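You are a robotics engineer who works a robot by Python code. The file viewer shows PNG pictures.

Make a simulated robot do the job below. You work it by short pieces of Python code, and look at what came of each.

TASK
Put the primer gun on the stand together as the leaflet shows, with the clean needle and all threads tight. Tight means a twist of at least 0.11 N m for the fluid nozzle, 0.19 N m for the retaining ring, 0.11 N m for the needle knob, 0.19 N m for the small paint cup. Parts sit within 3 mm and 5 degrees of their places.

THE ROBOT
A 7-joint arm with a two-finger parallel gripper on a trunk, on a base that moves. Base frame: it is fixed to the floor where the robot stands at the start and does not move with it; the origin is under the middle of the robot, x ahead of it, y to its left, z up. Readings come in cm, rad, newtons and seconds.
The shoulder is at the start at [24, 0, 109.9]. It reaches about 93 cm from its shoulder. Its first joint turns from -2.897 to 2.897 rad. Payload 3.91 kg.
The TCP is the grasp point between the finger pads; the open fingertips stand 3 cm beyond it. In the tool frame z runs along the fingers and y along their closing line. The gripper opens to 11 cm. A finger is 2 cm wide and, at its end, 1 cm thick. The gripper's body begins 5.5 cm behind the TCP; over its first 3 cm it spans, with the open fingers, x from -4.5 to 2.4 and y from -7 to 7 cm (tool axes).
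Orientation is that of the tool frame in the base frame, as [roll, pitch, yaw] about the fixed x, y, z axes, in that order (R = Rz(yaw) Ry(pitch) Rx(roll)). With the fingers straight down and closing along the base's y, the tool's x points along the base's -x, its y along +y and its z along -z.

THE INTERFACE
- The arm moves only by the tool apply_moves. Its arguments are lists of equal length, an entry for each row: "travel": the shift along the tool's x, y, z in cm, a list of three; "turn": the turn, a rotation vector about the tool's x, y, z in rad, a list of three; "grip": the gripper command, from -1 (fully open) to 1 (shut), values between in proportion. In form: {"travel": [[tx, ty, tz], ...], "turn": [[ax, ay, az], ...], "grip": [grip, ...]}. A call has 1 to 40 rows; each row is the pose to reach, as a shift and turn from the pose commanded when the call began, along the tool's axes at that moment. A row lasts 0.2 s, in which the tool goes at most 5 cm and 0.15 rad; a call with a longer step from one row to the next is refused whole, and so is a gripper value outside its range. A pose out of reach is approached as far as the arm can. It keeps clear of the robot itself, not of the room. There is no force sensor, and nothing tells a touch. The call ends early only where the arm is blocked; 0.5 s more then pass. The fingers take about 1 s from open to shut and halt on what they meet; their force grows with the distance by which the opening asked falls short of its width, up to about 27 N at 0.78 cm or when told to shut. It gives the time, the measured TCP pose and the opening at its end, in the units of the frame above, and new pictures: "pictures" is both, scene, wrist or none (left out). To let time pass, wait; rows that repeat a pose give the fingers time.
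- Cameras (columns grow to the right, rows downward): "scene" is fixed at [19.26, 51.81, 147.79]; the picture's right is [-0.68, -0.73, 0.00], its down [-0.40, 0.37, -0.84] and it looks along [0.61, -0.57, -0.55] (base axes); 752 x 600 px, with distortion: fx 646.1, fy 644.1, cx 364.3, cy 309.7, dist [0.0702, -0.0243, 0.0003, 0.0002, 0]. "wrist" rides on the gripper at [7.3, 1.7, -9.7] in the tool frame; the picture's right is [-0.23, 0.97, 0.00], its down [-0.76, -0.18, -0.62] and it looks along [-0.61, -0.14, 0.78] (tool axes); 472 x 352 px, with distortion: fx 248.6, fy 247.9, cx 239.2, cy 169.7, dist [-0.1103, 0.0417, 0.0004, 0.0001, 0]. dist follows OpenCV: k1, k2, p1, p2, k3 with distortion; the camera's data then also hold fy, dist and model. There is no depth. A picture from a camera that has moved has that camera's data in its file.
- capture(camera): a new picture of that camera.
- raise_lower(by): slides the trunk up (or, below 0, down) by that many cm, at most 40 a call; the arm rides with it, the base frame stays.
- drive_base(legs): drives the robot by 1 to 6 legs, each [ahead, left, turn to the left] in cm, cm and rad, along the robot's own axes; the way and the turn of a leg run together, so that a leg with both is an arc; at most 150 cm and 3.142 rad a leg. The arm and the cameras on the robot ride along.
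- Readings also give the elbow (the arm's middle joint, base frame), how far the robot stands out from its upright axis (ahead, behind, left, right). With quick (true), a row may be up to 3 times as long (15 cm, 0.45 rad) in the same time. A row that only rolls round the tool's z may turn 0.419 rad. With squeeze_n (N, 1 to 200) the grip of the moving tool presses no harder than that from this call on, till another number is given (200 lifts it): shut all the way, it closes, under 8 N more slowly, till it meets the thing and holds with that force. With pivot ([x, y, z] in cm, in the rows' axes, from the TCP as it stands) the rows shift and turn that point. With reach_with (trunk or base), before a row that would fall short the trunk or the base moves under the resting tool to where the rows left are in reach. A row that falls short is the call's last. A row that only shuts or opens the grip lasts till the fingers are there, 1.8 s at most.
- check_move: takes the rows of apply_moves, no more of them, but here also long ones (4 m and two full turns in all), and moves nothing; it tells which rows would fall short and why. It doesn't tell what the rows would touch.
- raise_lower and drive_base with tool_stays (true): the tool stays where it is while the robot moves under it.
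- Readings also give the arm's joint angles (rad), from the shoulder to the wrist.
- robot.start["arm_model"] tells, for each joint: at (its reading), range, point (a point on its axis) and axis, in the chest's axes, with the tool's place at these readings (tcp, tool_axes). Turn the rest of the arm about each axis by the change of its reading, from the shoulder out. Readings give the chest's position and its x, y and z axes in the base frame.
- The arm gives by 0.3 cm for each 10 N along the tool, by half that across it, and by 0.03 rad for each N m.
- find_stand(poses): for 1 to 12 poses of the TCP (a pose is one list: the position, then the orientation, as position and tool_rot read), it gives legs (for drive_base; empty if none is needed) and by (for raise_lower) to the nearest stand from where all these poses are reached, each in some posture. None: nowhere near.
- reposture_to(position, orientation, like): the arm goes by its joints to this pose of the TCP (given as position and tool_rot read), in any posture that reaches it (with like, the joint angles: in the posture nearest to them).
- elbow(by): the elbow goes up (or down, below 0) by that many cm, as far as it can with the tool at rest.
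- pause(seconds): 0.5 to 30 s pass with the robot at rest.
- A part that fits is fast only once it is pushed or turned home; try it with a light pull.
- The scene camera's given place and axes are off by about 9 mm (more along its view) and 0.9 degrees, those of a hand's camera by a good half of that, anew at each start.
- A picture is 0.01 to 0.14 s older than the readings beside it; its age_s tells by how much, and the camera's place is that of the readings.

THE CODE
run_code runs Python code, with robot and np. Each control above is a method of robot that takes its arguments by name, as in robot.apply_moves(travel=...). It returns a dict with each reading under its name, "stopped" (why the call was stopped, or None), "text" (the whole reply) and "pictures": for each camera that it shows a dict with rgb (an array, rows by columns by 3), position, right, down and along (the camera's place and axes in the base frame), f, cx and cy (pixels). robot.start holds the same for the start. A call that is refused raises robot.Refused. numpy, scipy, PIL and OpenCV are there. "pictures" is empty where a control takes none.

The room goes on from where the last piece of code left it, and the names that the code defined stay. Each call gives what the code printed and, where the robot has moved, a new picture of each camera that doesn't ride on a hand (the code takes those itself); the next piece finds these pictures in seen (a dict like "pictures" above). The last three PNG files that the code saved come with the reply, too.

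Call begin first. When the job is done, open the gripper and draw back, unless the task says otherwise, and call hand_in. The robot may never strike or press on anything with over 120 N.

Request:
begin()

```text
The code runs in /workdir/runs/start0.
time_s: 0.0
position: [48.86, -23.2, 121.59]
tool_rot: [-3.141, 0.001, 3.141]
finger_gap: 11.01
joint angles: [1.824, 1.936, -0.89, 1.929, 2.21, -2.011, 0.382]
elbow: [18.37, -32.31, 124.92]
trunk travel left (down, up): [-61.4, 6.8]
robot x, y, heading: [0.38, -0.16, -0.001]
stands out: [53.7, 34.0, 34.0, 39.9]
chest position: [13.96, -0.06, 109.93]
chest axes: [[1.0, 0.0, 0.0], [0.0, 1.0, 0.0], [0.0, 0.0, 1.0]]
at 0 s; pictures: scene
```

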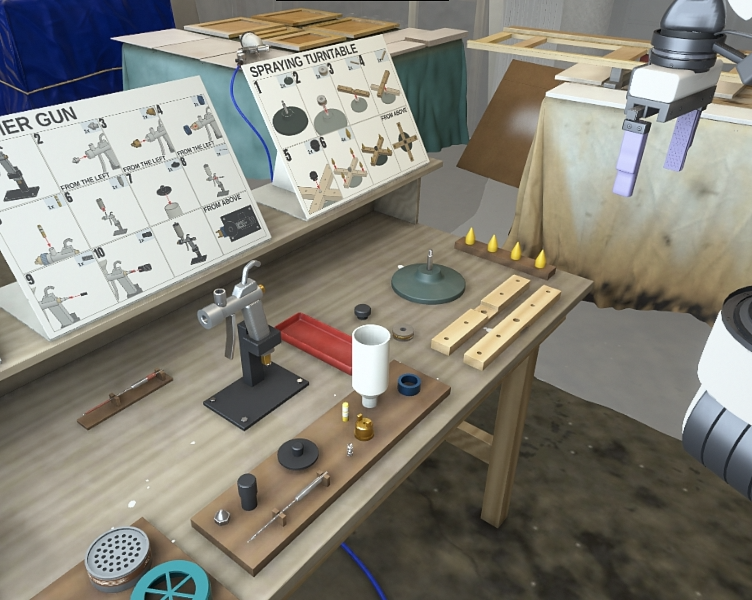

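```python
import cv2, numpy as np
from PIL import Image
print({k:v for k,v in robot.start.items() if k not in ('pictures','text')})
p=robot.start['pictures']
for k,v in p.items():
    print(k,{a:b for a,b in v.items() if a!='rgb'})
r=robot.capture(camera='wrist')
print(r.keys())
w=r['pictures']['wrist']
print({a:b for a,b in w.items() if a!='rgb'})
Image.fromarray(w['rgb']).resize((944,704),Image.LANCZOS).save('w.png')
s=p['scene']['rgb']
Image.fromarray(s[60:350,0:290]).resize((1160,1160),Image.LANCZOS).save('leaf.png')
Image.fromarray(s[240:590,160:480]).resize((1280,1400),Image.LANCZOS).save('parts.png')
```

```text
{'stopped': None, 'time_s': 0.0, 'position': [48.86, -23.2, 121.59], 'tool_rot': [-3.141, 0.001, 3.141], 'finger_gap': 11.01, 'joint angles': [1.824, 1.936, -0.89, 1.929, 2.21, -2.011, 0.382], 'elbow': [18.37, -32.31, 124.92], 'trunk travel left (down, up)': [-61.4, 6.8], 'robot x, y, heading': [0.38, -0.16, -0.001], 'stands out': [53.7, 34.0, 34.0, 39.9], 'chest position': [13.96, -0.06, 109.93], 'chest axes': [[1.0, 0.0, 0.0], [0.0, 1.0, 0.0], [0.0, 0.0, 1.0]], 'arm_model': {'at': [1.82387, 1.93574, -0.89064, 1.92789, 2.20976, -2.0101, 0.38188], 'range': [[-2.86234, 2.86234], [-1.15192, 2.16421], [-2.56563, 2.56563], [0.03491, 2.56563], [-2.86234, 2.86234], [-2.00713, 2.00713], [-3.00197, 3.00197]], 'point': [[10.0, 0.0, 10.0], [10.0, 0.0, 0.0], [7.47, -9.77, 3.86], [4.43, -32.48, 14.92], [14.33, -31.55, 21.73], [34.88, -23.3, 32.15], [34.89, -23.3, 25.15]], 'axis': [[0.0, 0.0, -1.0], [-0.9681, 0.2505, 0.0], [-0.234, -0.9044, 0.357], [-0.5394, 0.4262, 0.7263], [0.8397, 0.3373, 0.4257], [0.3726, -0.928, 0.0002], [0.0005, 0.0, -1.0]], 'slides': [False, False, False, False, False, False, False], 'tcp': [34.89, -23.3, 11.65], 'tool_axes': [[-1.0, 0.0, -0.0005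], [0.0, 1.0, 0.0], [0.0005, 0.0, -1.0]]}}
scene {'position': array([ 19.26,  51.81, 147.79]), 'right': array([-0.6809, -0.7324,  0.    ]), 'down': array([-0.3991,  0.3711, -0.8384]), 'along': array([ 0.6141, -0.5709, -0.545 ]), 'f': 646.1, 'cx': 364.3, 'cy': 309.7, 'fy': 644.1, 'dist': array([ 0.0702, -0.0243,  0.0003,  0.0002,  0.    ]), 'model': 'radial', 'age_s': 0.044}
wrist {'position': array([ 41.43, -21.56, 131.23]), 'right': array([2.263e-01, 9.740e-01, 4.000e-04]), 'down': array([ 0.7605, -0.1769,  0.6248]), 'along': array([ 0.6086, -0.141 , -0.7809]), 'f': 248.6, 'cx': 239.2, 'cy': 169.7, 'fy': 247.9, 'dist': array([-1.103e-01,  4.170e-02,  4.000e-04,  1.000e-04,  0.000e+00]), 'model': 'radial', 'age_s': 0.051}
dict_keys(['stopped', 'text', 'taken', 'pictures'])
{'position': array([ 41.43, -21.56, 131.23]), 'right': array([2.263e-01, 9.740e-01, 4.000e-04]), 'down': array([ 0.7605, -0.1769,  0.6248]), 'along': array([ 0.6086, -0.141 , -0.7809]), 'f': 248.6, 'cx': 239.2, 'cy': 169.7, 'fy': 247.9, 'dist': array([-1.103e-01,  4.170e-02,  4.000e-04,  1.000e-04,  0.000e+00]), 'model': 'radial', 'age_s': 0.051}
at 0 s; pictures: w.png, leaf.png, parts.png
```

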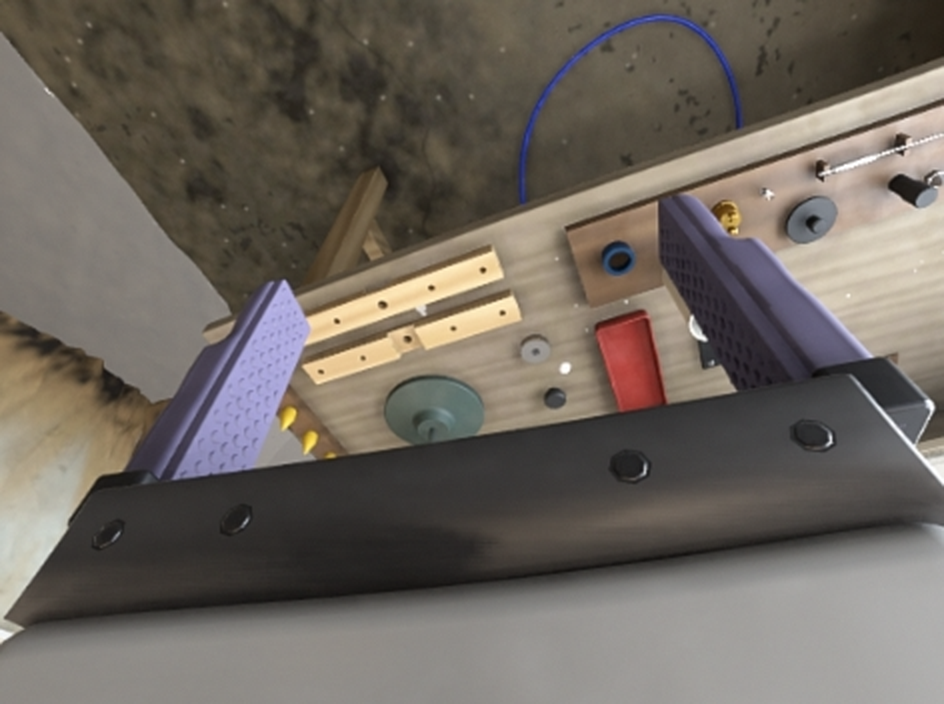

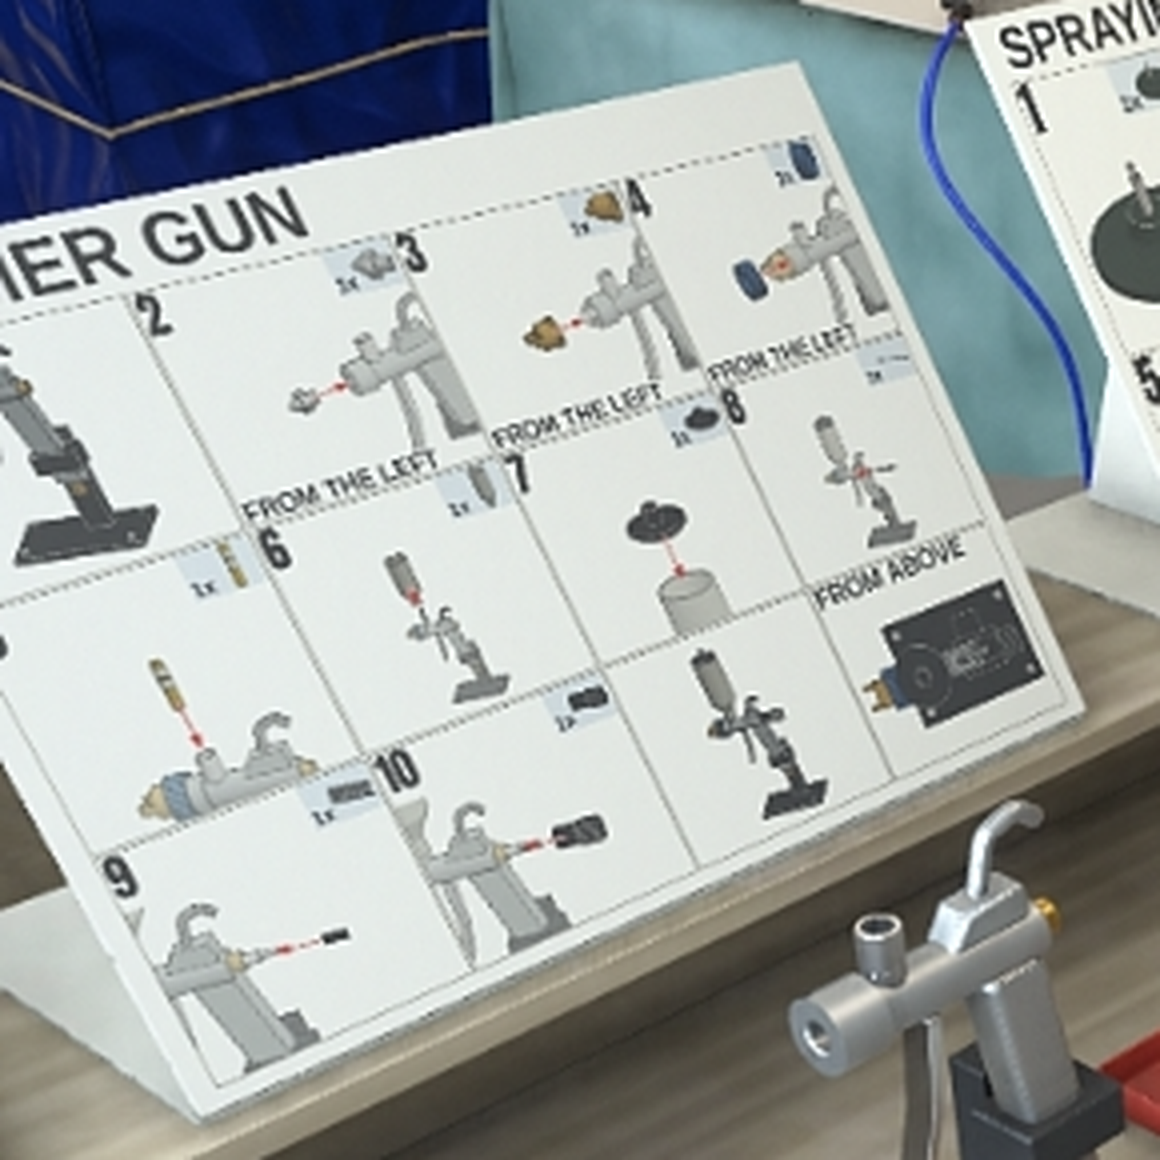

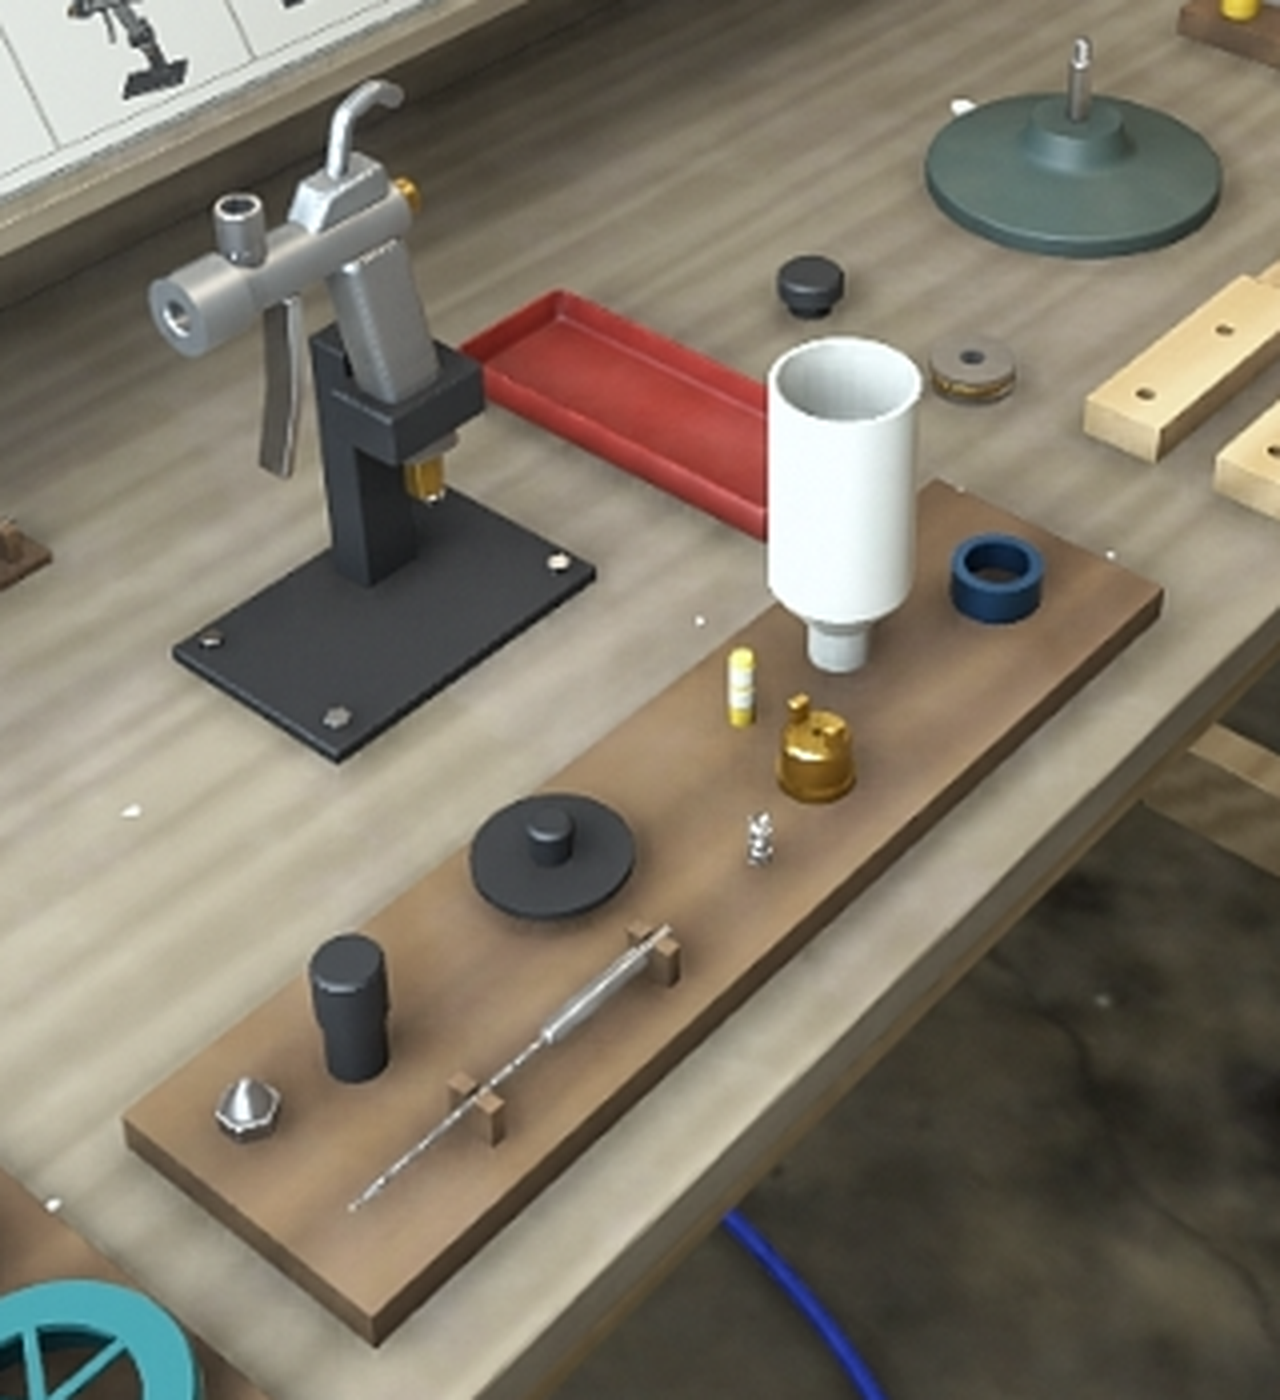

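```python
import json, pickle
from scipy.spatial.transform import Rotation as Rot
np.set_printoptions(precision=3,suppress=True,linewidth=150)
def camR(c): return np.array([c['right'],c['down'],c['along']],float)
def Kmat(c): return np.array([[c['f'],0,c['cx']],[0,c['fy'],c['cy']],[0,0,1.]])
def ray(c,uv):
    n=cv2.undistortPointsIter(np.array([[uv]],float),Kmat(c),np.array(c['dist'],float),None,None,(3,100,1e-9))[0,0]
    d=camR(c).T@np.array([n[0],n[1],1.]); return np.array(c['position'],float),d/np.linalg.norm(d)
def proj(c,P):
    P=np.atleast_2d(np.array(P,float)); X=(P-c['position'])@camR(c).T
    x=X[:,0]/X[:,2]; y=X[:,1]/X[:,2]; k1,k2,p1,p2,k3=c['dist']; r2=x*x+y*y; d=1+k1*r2+k2*r2*r2+k3*r2**3
    xd=x*d+2*p1*x*y+p2*(r2+2*x*x); yd=y*d+p1*(r2+2*y*y)+2*p2*x*y
    return np.stack([c['f']*xd+c['cx'],c['fy']*yd+c['cy']],1)
def tri(obs):
    A=np.zeros((3,3));b=np.zeros(3);rs=[ray(c,uv) for c,uv in obs]
    for o,d in rs:
        M=np.eye(3)-np.outer(d,d);A+=M;b+=M@o
    P=np.linalg.solve(A,b)
    return P,[round(float(np.linalg.norm(np.cross(P-o,d))),2) for o,d in rs]
def onz(c,uv,z):
    o,d=ray(c,uv); return o+d*(z-o[2])/d[2]
S0=robot.start['pictures']['scene']; W0=w
for n,a,b in [('ring',(408.5,379.5),(309.5,129.5)),('lid',(297.5,446),(406.5,110)),('washer',(403,329),(267.5,175.5)),('boardcorner',(450.5,387),(283,113.5)),('knob',(247,480),(463,98))]:
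    print(n,tri([(S0,a),(W0,b)]))
```

```text
ring (array([ 75.375, -11.337,  78.317]), [0.93, 0.93])
lid (array([75.013, 12.177, 78.822]), [1.24, 1.24])
washer (array([ 89.266, -23.983,  75.898]), [0.56, 0.56])
boardcorner (array([ 70.74 , -17.023,  76.328]), [0.99, 0.99])
knob (array([72.516, 22.496, 81.799]), [0.98, 0.98])
at 0 s; pictures: none, as the robot has not moved
```

```python
import os
os.makedirs('img',exist_ok=True)
ST={'last':robot.start,'grip':-1.0}
def Rm(rpy): return Rot.from_euler('xyz',rpy).as_matrix()
def rpy(R): return Rot.from_matrix(R).as_euler('xyz')
def pose(r=None):
    r=r or ST['last']; return np.array(r['position'],float),Rm(r['tool_rot'])
ST['cp'],ST['cR']=pose()
def resync(): ST['cp'],ST['cR']=pose()
def Rz_(a): return Rot.from_rotvec([0,0,a]).as_matrix()
def Ry_(a): return Rot.from_rotvec([0,a,0]).as_matrix()
def Rx_(a): return Rot.from_rotvec([a,0,0]).as_matrix()
def RV(v): return Rot.from_rotvec(v).as_matrix()
def rv(R): return Rot.from_matrix(R).as_rotvec()
DOWN=np.diag([-1.,1,-1])
def show(r=None):
    r=r or ST['last']; p,R=pose(r)
    print('t',r['time_s'],'pos',p,'err(mm)',np.round((p-ST['cp'])*10,1),'rerr(tool,mrad)',np.round(rv(ST['cR'].T@R)*1000,1),'gap',r['finger_gap'],'q',r['joint angles'],'stop',r['stopped'])
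def rows_to(p0,R0,wps,step=3.0,astep=0.12):
    T=[];A=[];p,R=p0,R0
    for (p1,R1) in wps:
        w_=rv(R.T@R1); n=int(max(1,np.ceil(np.linalg.norm(p1-p)/step-1e-6),np.ceil(np.linalg.norm(w_)/astep-1e-6)))
        for i in range(1,n+1):
            T.append(p+(p1-p)*i/n);A.append(R@RV(w_*i/n))
        p,R=np.array(p1,float),R1
    return T,A
def run_rows(T,A,G=None,quiet=False,**kw):
    if G is None: G=[ST['grip']]*len(T)
    for k in range(0,len(T),40):
        p0,R0=ST['cp'],ST['cR']
        tr=[(R0.T@(t-p0)).tolist() for t in T[k:k+40]]; tu=[rv(R0.T@a).tolist() for a in A[k:k+40]]
        r=robot.apply_moves(travel=tr,turn=tu,grip=[float(g) for g in G[k:k+40]],**kw)
        ST['last']=r; ST['cp']=np.array(T[k:k+40][-1],float); ST['cR']=A[k:k+40][-1]; ST['grip']=G[k:k+40][-1]
        if r['stopped']:
            print('STOPPED',r['text']); show(); resync(); return r
    if not quiet: show()
    return r
def go(p=None,R=None,step=3.0,astep=0.12,quiet=False,via=(),**kw):
    p=ST['cp'] if p is None else np.array(p,float); R=ST['cR'] if R is None else R
    T,A=rows_to(ST['cp'],ST['cR'],[(np.array(a,float),b) for a,b in via]+[(p,R)],step,astep)
    return run_rows(T,A,quiet=quiet,**kw)
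def chk(wps):
    p0,R0=ST['cp'],ST['cR']
    r=robot.check_move(travel=[(R0.T@(np.array(t,float)-p0)).tolist() for t,a in wps],turn=[rv(R0.T@a).tolist() for t,a in wps],grip=[ST['grip']]*len(wps))
    print(r['text']); return r
SH={}
def snap(name,cam='wrist'):
    r=robot.capture(camera=cam); c=dict(r['pictures'][cam]); c['tp'],c['tR']=pose(); c['cp'],c['cR']=ST['cp'].copy(),ST['cR'].copy(); c['gap']=ST['last']['finger_gap']; c['cam']=cam; c['q']=ST['last']['joint angles']
    SH[name]=c; pickle.dump(c,open(f'img/{name}.pkl','wb')); return c
def save(c,fn,s=2,box=None,pts=None,grid=0,flip=False):
    if isinstance(c,str): c=SH[c]
    im=c['rgb']; x0,y0,x1,y1=box or (0,0,im.shape[1],im.shape[0])
    x0=int(max(0,x0));y0=int(max(0,y0));x1=int(min(im.shape[1],x1));y1=int(min(im.shape[0],y1))
    o=cv2.resize(np.ascontiguousarray(im[y0:y1,x0:x1]),None,fx=s,fy=s,interpolation=cv2.INTER_CUBIC)
    f=lambda u,v:(int(round((u-x0+.5)*s-.5)),int(round((v-y0+.5)*s-.5)))
    if grid:
        for u in range((x0//grid+1)*grid,x1,grid):
            cv2.line(o,f(u,y0),(f(u,y0)[0],14),(255,255,0),1); cv2.putText(o,str(u),(f(u,y0)[0]+2,24),0,0.42,(255,255,0),1)
        for v in range((y0//grid+1)*grid,y1,grid):
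            cv2.line(o,f(x0,v),(14,f(x0,v)[1]),(255,255,0),1); cv2.putText(o,str(v),(14,f(x0,v)[1]+4),0,0.42,(255,255,0),1)
        for u in range((x0//grid+1)*grid,x1,grid):
            for v in range((y0//grid+1)*grid,y1,grid): cv2.circle(o,f(u,v),1,(255,255,0),-1)
    if pts is not None:
        for u,v in pts:
            if abs(u)<5000 and abs(v)<5000: cv2.circle(o,f(u,v),1,(255,0,0),-1)
    if flip: o=o[::-1,::-1]
    if fn: Image.fromarray(np.ascontiguousarray(o)).save(fn)
    return o
SH['S0']=dict(S0); SH['W0']=dict(W0); SH['W0']['tp'],SH['W0']['tR']=pose()
chk([([70,0,120],DOWN),([72,20,120],DOWN)])
go([68,0,120],DOWN); snap('a1'); snap('sa1','scene'); save('a1','a1.png')
go([68,20,120],DOWN); snap('a2'); snap('sa2','scene'); save('a2','a2.png')
print(ST['last']['text'])
```

```text
every row is in reach
t 2.7 pos [ 67.82   0.35 119.97] err(mm) [-1.8  3.5 -0.3] rerr(tool,mrad) [0.6 1.  0.6] gap 11.01 q [0.993, 2.091, -1.192, 1.677, 2.152, -1.841, 0.867] stop None
t 4.6 pos [ 68.06  19.84 120.03] err(mm) [ 0.6 -1.6  0.3] rerr(tool,mrad) [ 2.6 -1.   2.6] gap 11.01 q [0.469, 2.096, -1.281, 1.515, 2.101, -1.852, 1.201] stop None
time_s: 4.6
position: [68.06, 19.84, 120.03]
tool_rot: [-3.139, 0.001, 3.139]
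finger_gap: 11.01
joint angles: [0.469, 2.096, -1.281, 1.515, 2.101, -1.852, 1.201]
elbow: [52.9, -10.61, 128.96]
joints allow a turn about the tool's z of: [1.745, -4.189]
trunk travel left (down, up): [-61.4, 6.8]
robot x, y, heading: [0.38, -0.16, -0.001]
stands out: [72.8, 34.0, 34.0, 34.0]
chest position: [13.98, 0.02, 109.8]
chest axes: [[1.0, -0.0001, 0.0], [0.0001, 1.0, 0.0001], [0.0, -0.0001, 1.0]]
at 5 s; pictures: scene, a1.png, a2.png
```

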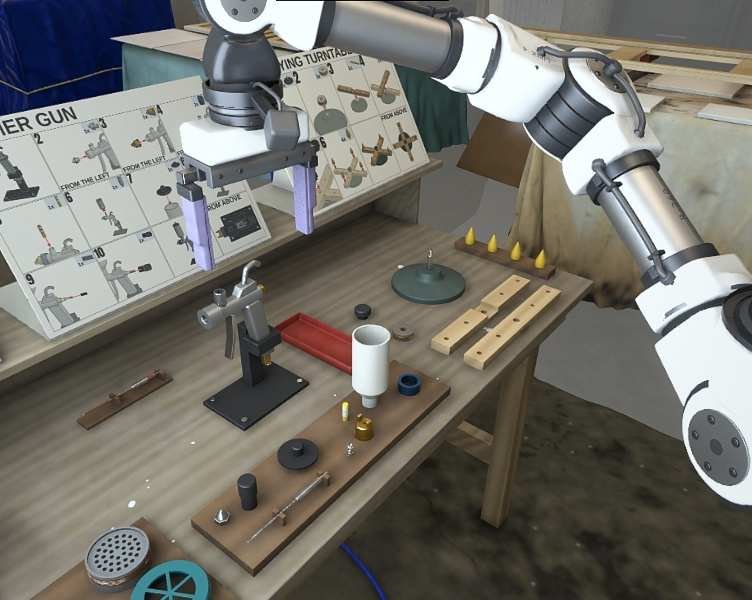

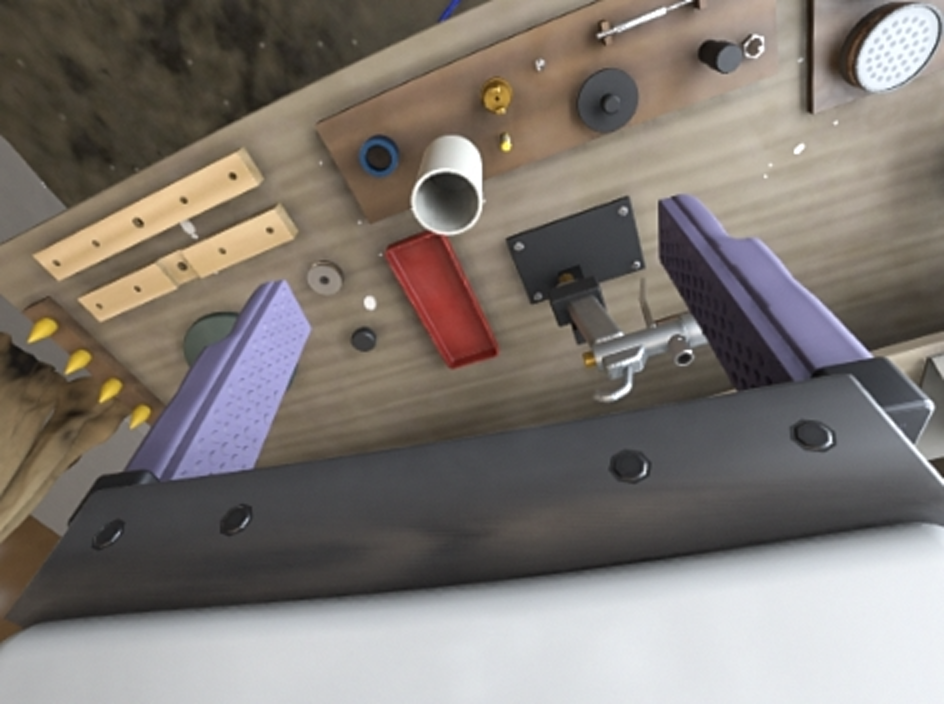

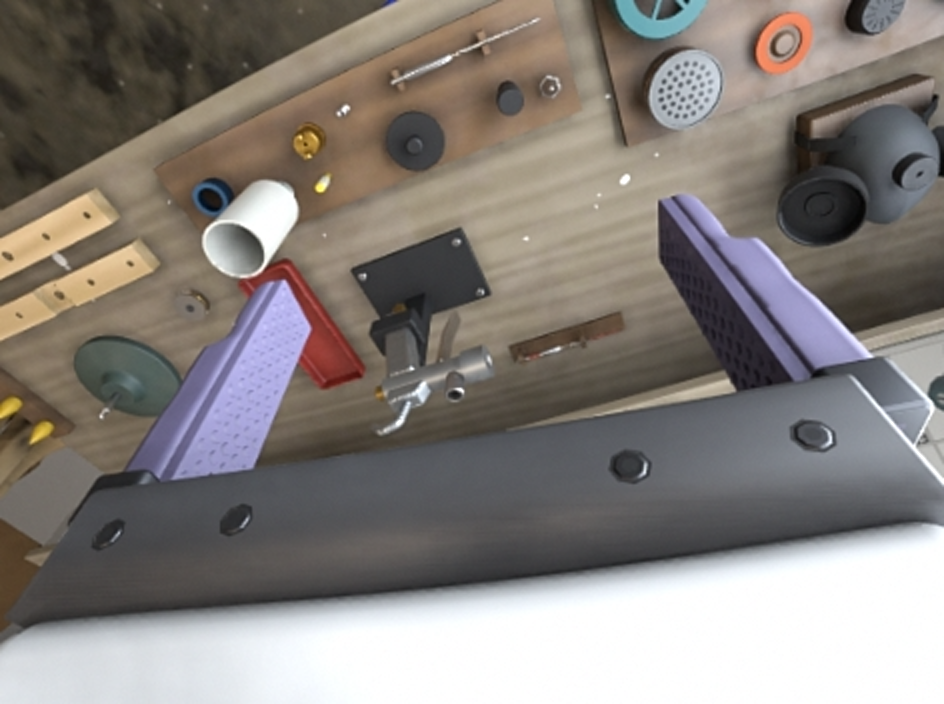

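```python
for i in range(2):
    ST['last']=robot.pause(seconds=1.0); show()
for n,a,b in [('inlet',(341.5,179),(228,197)),('brass',(293,179),(189,197.5)),('bolt1',(259.5,123),(181,138)),('bolt2',(311,105.5),(228.5,120.5)),('ring',(189.5,78),(105.5,99)),('noz',(377,23),(275,44)),('cup',(223.5,101),(116.5,125))]:
    print(n,tri([(SH['a1'],a),(SH['a2'],b)]))
AM=robot.start['arm_model']
q_at=np.array(AM['at']);qr=np.array(AM['range']);jp=np.array(AM['point']);ja=np.array(AM['axis']);ja/=np.linalg.norm(ja,axis=1)[:,None]
def fk(q,chest=None,full=False):
    if chest is None: chest=(np.array(ST['last']['chest position']),np.array(ST['last']['chest axes']).T)
    R=chest[1].copy();t=chest[0].copy();P=[];Ax=[]
    for i in range(7):
        P.append(R@jp[i]+t);Ax.append(R@ja[i])
        Ri=RV(ja[i]*(q[i]-q_at[i])); t=R@(jp[i]-Ri@jp[i])+t; R=R@Ri
    p=R@np.array(AM['tcp'])+t; Rt=R@np.array(AM['tool_axes']).T
    return (p,Rt,np.array(P),np.array(Ax)) if full else (p,Rt)
print(fk(ST['last']['joint angles']),pose())
def ik(p,R,q0,chest=None,it=200):
    q=np.array(q0,float)
    for k in range(it):
        pp,RR,P,Ax=fk(q,chest,True)
        e=np.r_[(p-pp)/30,rv(R@RR.T)]
        if np.linalg.norm(e)<2e-4: break
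        J=np.r_[np.cross(Ax,pp-P).T/30,Ax.T]
        dq=J.T@np.linalg.solve(J@J.T+1e-3*np.eye(6),e)
        m=np.abs(dq).max()
        if m>0.3: dq*=0.3/m
        q=np.clip(q+dq,qr[:,0],qr[:,1])
    return q,np.linalg.norm(e)
print(fk(np.zeros(7),full=True))
```

```text
t 5.6 pos [ 68.04  19.8  120.02] err(mm) [ 0.4 -2.   0.2] rerr(tool,mrad) [ 0.6 -1.   0.6] gap 11.01 q [0.471, 2.094, -1.279, 1.517, 2.1, -1.85, 1.201] stop None
t 6.6 pos [ 68.04  19.8  120.03] err(mm) [ 0.4 -2.   0.3] rerr(tool,mrad) [ 0.6 -1.   0.6] gap 11.01 q [0.471, 2.094, -1.279, 1.517, 2.1, -1.85, 1.201] stop None
inlet (array([90.414, 12.432, 98.698]), [0.03, 0.03])
brass (array([90.752,  4.619, 96.5  ]), [0.21, 0.21])
bolt1 (array([88.42 ,  0.174, 77.466]), [0.01, 0.01])
bolt2 (array([87.136, 12.566, 76.301]), [0.05, 0.05])
ring (array([ 74.034, -11.691,  79.363]), [0.0, 0.0])
noz (array([72.149, 25.827, 77.8  ]), [0.07, 0.07])
cup (array([75.649, -4.292, 91.613]), [0.01, 0.01])
(array([ 68.032,  19.82 , 119.807]), array([[-1.,  0.,  0.],
       [ 0.,  1.,  0.],
       [-0.,  0., -1.]])) (array([ 68.04,  19.8 , 120.03]), array([[-1.   ,  0.001,  0.001],
       [ 0.001,  1.   , -0.001],
       [-0.001, -0.001, -1.   ]]))
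(array([23.993,  0.03 , 17.299]), array([[-1.,  0.,  0.],
       [ 0.,  1.,  0.],
       [-0.,  0., -1.]]), array([[ 23.98 ,   0.03 , 119.8  ],
       [ 23.98 ,   0.03 , 109.8  ],
       [ 23.984,   0.028,  98.995],
       [ 27.511,   0.036,  73.798],
       [ 23.988,   0.035,  62.273],
       [ 23.991,   0.032,  37.799],
       [ 23.998,   0.029,  30.799]]), array([[ 0.,  0., -1.],
       [-0., -1.,  0.],
       [ 0.,  0., -1.],
       [-0., -1., -0.],
       [ 0.,  0., -1.],
       [-0., -1., -0.],
       [ 0.,  0., -1.]]))
at 7 s; pictures: scene
```

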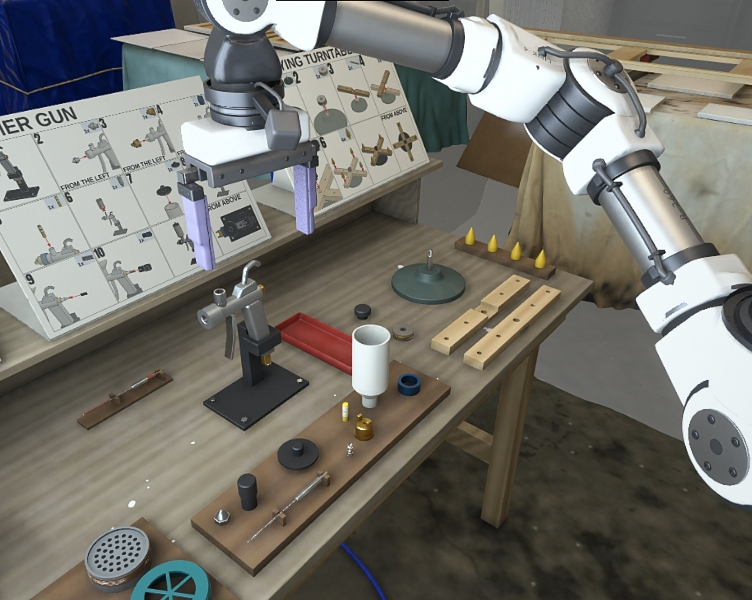

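```python
for uv in [(330,8),(262,80),(369,55),(290,25)]: print('hose',onz(W0,uv,1))
for uv in [(262,103),(400,52),(150,143)]: print('edge',onz(W0,uv,75))
print('leg',onz(W0,(188,86),0), onz(S0,(492,525),0))
print('shelf edge',[onz(S0,uv,z) for uv in [(0,372),(440,161)] for z in (85,90)])
def toolR(z,x):
    z=np.array(z,float);z/=np.linalg.norm(z);x=np.array(x,float);x-=z*(x@z);x/=np.linalg.norm(x);return np.array([x,np.cross(z,x),z]).T
rng=np.random.default_rng(0)
def sols(p,R,chest,n=40):
    out=[]
    for i in range(n):
        q,e=ik(np.array(p,float),R,rng.uniform(qr[:,0],qr[:,1]),chest,80)
        if e<1e-3:
            mg=np.minimum(q-qr[:,0],qr[:,1]-q)[:6].min()
            out.append((mg,q,fk(q,chest,True)[2][3]))
    out.sort(key=lambda a:-a[0]); return out
for ch in ([32,6,109.8],):
    chest=(np.array(ch,float),np.eye(3))
    for nm,p,R in [('B',[90.5,19,96],toolR([0,-1,0],[0,0,1])),('C',[90.5,1,96],toolR([0,1,0],[0,0,1])),('D',[90.5,12,115],DOWN),('A',[72,26,79],DOWN)]:
        print(nm)
        for s_ in sols(p,R,chest)[:5]: print('  ',round(s_[0],2),s_[1],s_[2])
```

```text
hose [59.904 16.77   1.   ]
hose [ 86.561 -19.664   1.   ]
hose [85.034 35.945  1.   ]
hose [63.277 -2.084  1.   ]
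edge [ 66.456 -21.728  75.   ]
edge [60.946 10.112 75.   ]
edge [ 70.75  -53.107  75.   ]
leg [ 80.957 -59.035   0.   ] [ 81.948 -54.467   0.   ]
shelf edge [array([115.073,  38.675,  85.   ]), array([107.443,  39.721,  90.   ]), array([130.911, -80.373,  85.   ]), array([122.02 , -69.847,  90.   ])]
B
   0.53 [-1.285  1.442  1.779  1.354  0.062  1.482  1.802] [ 55.347  39.199 104.482]
   0.52 [-1.295  1.388  1.712  1.354  0.136  1.487  1.746] [ 54.977  39.03  102.783]
   0.47 [-1.193  1.682  2.1    1.354 -0.279  1.51   2.057] [ 58.105  38.315 112.025]
   0.4 [-1.266  1.048  1.27   1.354  0.575  1.607  1.427] [54.732 35.253 92.749]
   0.36 [-1.237  0.98   1.164  1.354 -2.48  -1.649 -1.774] [55.117 33.929 90.919]
C
   0.72 [ 1.283  1.307 -1.656  1.544 -0.236  1.288 -1.664] [ 55.212 -26.253 100.117]
   0.65 [ 1.28   1.116 -1.458  1.544 -0.479  1.355 -1.48 ] [ 54.675 -24.149  94.342]
   0.64 [ 1.24   1.52  -1.875  1.544  0.054  1.268 -1.89 ] [ 56.826 -26.871 106.93 ]
   0.54 [ 1.2    1.628 -1.993  1.544  0.207  1.283 -2.009] [ 58.057 -26.409 110.403]
   0.39 [-2.02  -0.767  2.167  1.544  2.245 -1.593  1.95 ] [ 56.09  -16.506  85.234]
D
   0.07 [ 0.798  2.099 -1.385  1.6   -1.031  1.716 -2.249] [ 65.962 -13.618 128.496]
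   0.0 [ 0.81   2.164 -1.443  1.6   -0.971  1.66  -2.285] [ 64.935 -13.038 130.297]
   0.0 [ 0.692  1.798 -1.114  1.6    1.837 -2.007  1.021] [ 70.762 -13.709 119.439]
   0.0 [ 0.691  1.799 -1.114  1.6   -1.305  2.007 -2.121] [ 70.768 -13.698 119.441]
   0.0 [ 0.691  1.799 -1.114  1.6   -1.305  2.007 -2.121] [ 70.768 -13.698 119.441]
A
   0.32 [ 0.567  1.381 -1.79   2.247 -1.856  1.522 -1.434] [ 73.537 -10.027 102.243]
   0.32 [-1.685  1.593  1.892  2.247 -1.383 -1.308 -0.583] [ 41.222  42.165 109.485]
   0.32 [-1.756  1.325  1.766  2.247 -1.258 -1.576 -0.514] [ 39.011  40.804 100.402]
   0.32 [-1.765  1.277  1.745  2.247 -1.234 -1.623 -0.499] [38.786 40.309 98.792]
   0.32 [ 0.474  1.69  -1.944  2.247  1.427 -1.206  1.777] [ 75.44   -7.464 112.809]
at 7 s; pictures: none, as the robot has not moved
```

```python
r=robot.drive_base(legs=[[17,5,0]],tool_stays=True); ST['last']=r; print(r['text']); show()
r=robot.raise_lower(by=5); ST['last']=r; print(r['text']); resync()
```

```text
time_s: 10.6
position: [68.34, 19.8, 119.98]
tool_rot: [-3.141, 0.003, 3.141]
finger_gap: 11.01
joint angles: [0.805, 2.105, -0.93, 2.051, 2.354, -1.792, 1.518]
elbow: [64.05, -14.53, 130.45]
trunk travel left (down, up): [-61.5, 6.8]
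robot x, y, heading: [17.13, 4.82, 0.004]
stands out: [56.2, 34.0, 34.0, 34.0]
chest position: [31.29, 5.04, 110.01]
chest axes: [[1.0, 0.0, -0.0002], [0.0, 1.0, -0.0004], [0.0002, 0.0004, 1.0]]
t 10.6 pos [ 68.34  19.8  119.98] err(mm) [ 3.4 -2.  -0.2] rerr(tool,mrad) [ 0.6 -3.   0.6] gap 11.01 q [0.805, 2.105, -0.93, 2.051, 2.354, -1.792, 1.518] stop None
time_s: 11.8
position: [68.31, 19.81, 124.94]
tool_rot: [-3.141, 0.001, 3.141]
finger_gap: 11.01
joint angles: [0.805, 2.105, -0.932, 2.051, 2.354, -1.794, 1.518]
elbow: [63.88, -14.77, 134.83]
trunk travel left (down, up): [-66.5, 1.8]
robot x, y, heading: [17.12, 4.81, 0.004]
stands out: [56.2, 34.0, 34.0, 34.0]
chest position: [31.16, 4.92, 114.98]
chest axes: [[1.0, 0.0, -0.0002], [0.0, 1.0, 0.0], [0.0002, 0.0, 1.0]]
at 12 s; pictures: scene
```

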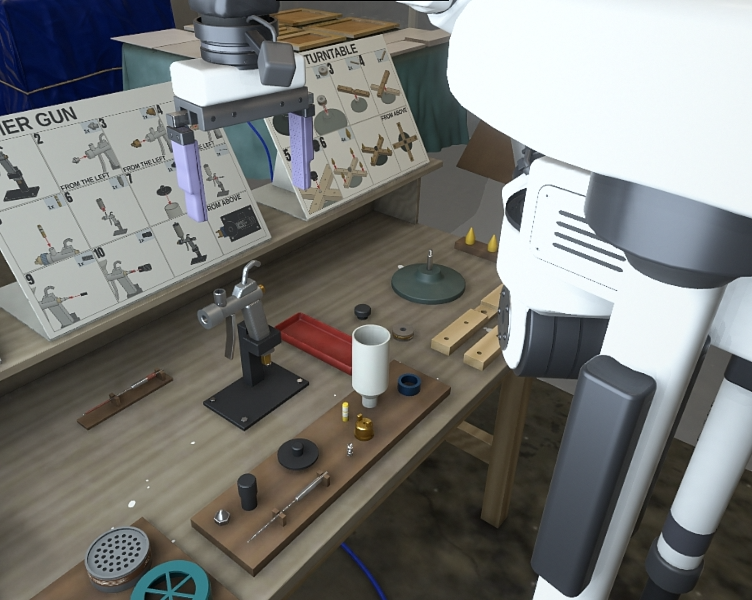

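```python
R45=Ry_(-np.radians(45))@DOWN
go([85,22,122],R45); ST['last']=robot.pause(seconds=0.6); snap('b1'); snap('sb1','scene'); save('b1','b1.png',flip=False)
go([87,4,122],R45); ST['last']=robot.pause(seconds=0.6); show(); snap('b2'); snap('sb2','scene'); save('b2','b2.png')
```

```text
t 13.8 pos [ 84.8   22.02 122.33] err(mm) [-2.   0.2  3.3] rerr(tool,mrad) [-1.  -2.6 -2.5] gap 11.01 q [0.705, 1.979, -1.117, 2.164, 1.37, -1.66, 1.501] stop None
t 16.2 pos [ 86.93   3.85 122.15] err(mm) [-0.7 -1.5  1.5] rerr(tool,mrad) [-1.2 -3.6 -1.8] gap 11.01 q [1.168, 1.735, -0.974, 2.231, 1.37, -1.569, 1.072] stop None
t 16.8 pos [ 86.92   3.89 122.14] err(mm) [-0.8 -1.1  1.4] rerr(tool,mrad) [ 0.8 -3.6 -1.8] gap 11.01 q [1.166, 1.737, -0.974, 2.231, 1.368, -1.571, 1.075] stop None
at 17 s; pictures: scene, b1.png, b2.png
```

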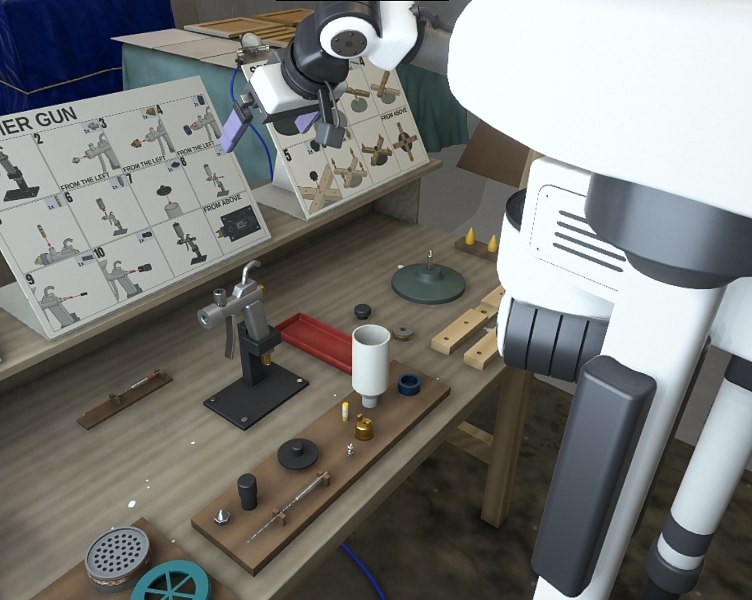

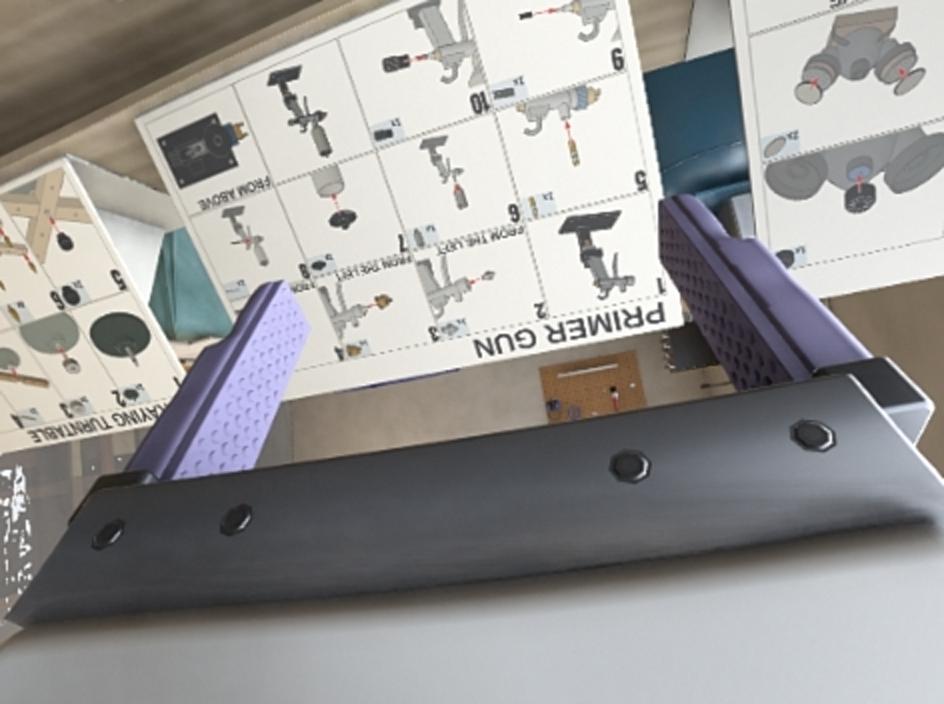

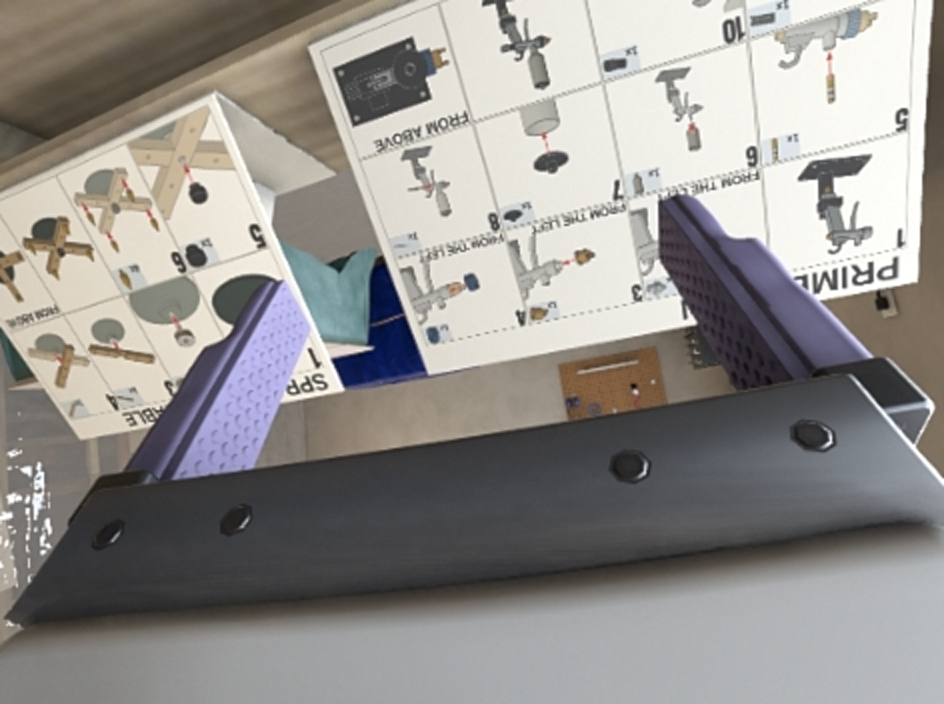

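```python
b1,b2=SH['b1'],SH['b2']
LP={}
for n,a,b in [('BR',(67.5,60),(153.5,23.5)),('TL',(341.5,162),(458.5,141)),('n5',(320.5,90),(450.5,60)),('above',(108,76),(204.5,34.5)),('lid',(170.5,109),(275.5,81))]:
    LP[n]=tri([(b1,a),(b2,b)])[0]; print(n,tri([(b1,a),(b2,b)]))
print(tri([(S0,(199,75)),(b2,(214,187))]),tri([(S0,(271,238)),(b2,(153.5,23.5))]))
```

```text
BR (array([107.262,  -8.677,  94.463]), [0.02, 0.02])
TL (array([116.246,  35.182, 120.318]), [0.1, 0.1])
n5 (array([110.26 ,  32.879, 109.288]), [0.08, 0.08])
above (array([107.071,  -0.722,  99.529]), [0.38, 0.38])
lid (array([111.414,   8.189, 106.62 ]), [0.11, 0.11])
(array([125.012,  -7.297, 120.19 ]), [0.07, 0.07]) (array([108.739,  -8.761,  93.815]), [0.63, 0.63])
at 17 s; pictures: none, as the robot has not moved
```

```python
Pl=np.array([LP['BR'],LP['TL'],LP['n5'],LP['lid'],[124,-7.3,120.2]]); c0=Pl.mean(0); nrm=np.linalg.svd(Pl-c0)[2][2]; nrm*=-np.sign(nrm[0]); print(c0,nrm)
lu=np.cross([0,0,1],nrm); lu/=np.linalg.norm(lu); lv=np.cross(nrm,lu); print(lu,lv, (Pl-c0)@np.array([lu,lv,nrm]).T)
def rect(c,u0,u1,v0,v1,ppc=30):
    U,V=np.meshgrid(np.arange(u0,u1,1/ppc),np.arange(v1,v0,-1/ppc))
    uv=proj(c,c0+U.reshape(-1,1)*lu+V.reshape(-1,1)*lv).reshape(U.shape+(2,)).astype(np.float32)
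    return cv2.remap(c['rgb'],uv[...,0],uv[...,1],cv2.INTER_CUBIC)
camT=np.array([7.3,1.7,-9.7])
def viewpose(target,R,dist,dirT=(-0.45,-0.11,0.88)):
    d=R@np.array(dirT);d/=np.linalg.norm(d); cam=np.array(target)-d*dist; return cam-R@camT,cam
plan=[]
for nm,(u,v),pit in [('c1',(8,3),28),('c2',(-13,3),28),('c3',(-13,-8),15),('c4',(9,-8),15)]:
    R=Rz_(0.14)@Ry_(-np.radians(pit))@DOWN
    p,cam=viewpose(c0+u*lu+v*lv,R,22.5)
    tips=[p+R@np.array([x,y,3]) for x in(-1,1) for y in (-6.5,6.5)]
    print(nm,p,cam,'tip clearance',min((t-c0)@nrm for t in tips),'lowest',min(t[2] for t in tips)); plan.append((nm,p,R))
chk([(p,R) for n,p,R in plan])
```

```text
[113.836  12.055 110.178] [-0.828 -0.142  0.543]
[ 0.169 -0.986  0.   ] [0.535 0.092 0.84 ] [[ 19.32  -18.619  -0.139]
 [-22.386  11.929   0.222]
 [-21.129  -0.748  -0.482]
 [  3.4    -4.639   0.624]
 [ 20.795  12.077  -0.224]]
c1 [109.419   4.203 120.36 ] [ 98.29    4.351 125.497] tip clearance 7.027882499416992 lowest 117.24132314929311
c2 [105.866  24.9   120.36 ] [ 94.737  25.048 125.497] tip clearance 7.027882499416995 lowest 117.24132314929311
c3 [101.875  24.157 112.575] [ 92.17   24.506 120.055] tip clearance 6.423578920378613 lowest 109.41793753717128
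c4 [105.598   2.474 112.575] [ 95.892   2.823 120.055] tip clearance 6.4235789203786124 lowest 109.41793753717128
every row is in reach
at 17 s; pictures: scene
```

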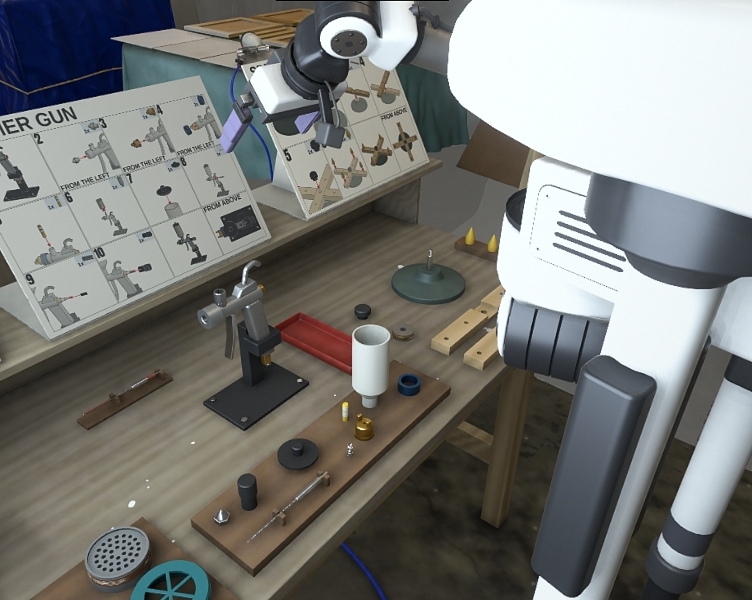

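```python
def settle(s=0.6):
    ST['last']=robot.pause(seconds=s)
for nm,p,R in plan:
    go(p,R,step=2.5); settle(); snap(nm)
go([92,5,120],Rz_(0.14)@Ry_(-np.radians(15))@DOWN)
Image.fromarray(np.hstack([rect(SH['c2'],-23,0,-10,13,36),rect(SH['c1'],-2,21,-10,13,36)])).save('l1.png')
Image.fromarray(np.hstack([rect(SH['c3'],-23,0,-20,2,36),rect(SH['c4'],-2,21,-20,2,36)])).save('l2.png')
```

```text
t 19.0 pos [109.56   4.06 120.44] err(mm) [ 1.4 -1.4  0.8] rerr(tool,mrad) [0.9 3.7 4.8] gap 11.01 q [0.648, 1.791, -1.218, 1.203, 1.449, -1.536, 0.435] stop None
t 21.8 pos [105.72  25.1  120.48] err(mm) [-1.5  2.   1.2] rerr(tool,mrad) [-1.1  2.7  4.8] gap 11.01 q [0.319, 1.852, -1.299, 1.239, 1.401, -1.574, 0.792] stop None
t 23.7 pos [101.99  24.12 112.7 ] err(mm) [ 1.1 -0.4  1.3] rerr(tool,mrad) [-3.2 -3.2  1.4] gap 11.01 q [0.361, 1.747, -1.323, 1.34, 1.489, -1.672, 0.841] stop None
t 26.5 pos [105.63   2.43 112.69] err(mm) [ 0.3 -0.4  1.2] rerr(tool,mrad) [-0.7  0.8 -0.6] gap 11.01 q [0.7, 1.721, -1.286, 1.286, 1.522, -1.651, 0.456] stop None
t 28.7 pos [ 92.2    4.92 120.04] err(mm) [ 2.  -0.8  0.4] rerr(tool,mrad) [ 1.7 -0.2  0.4] gap 11.01 q [0.927, 1.838, -1.138, 1.737, 1.738, -1.745, 0.744] stop None
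at 29 s; pictures: scene, l1.png, l2.png
```

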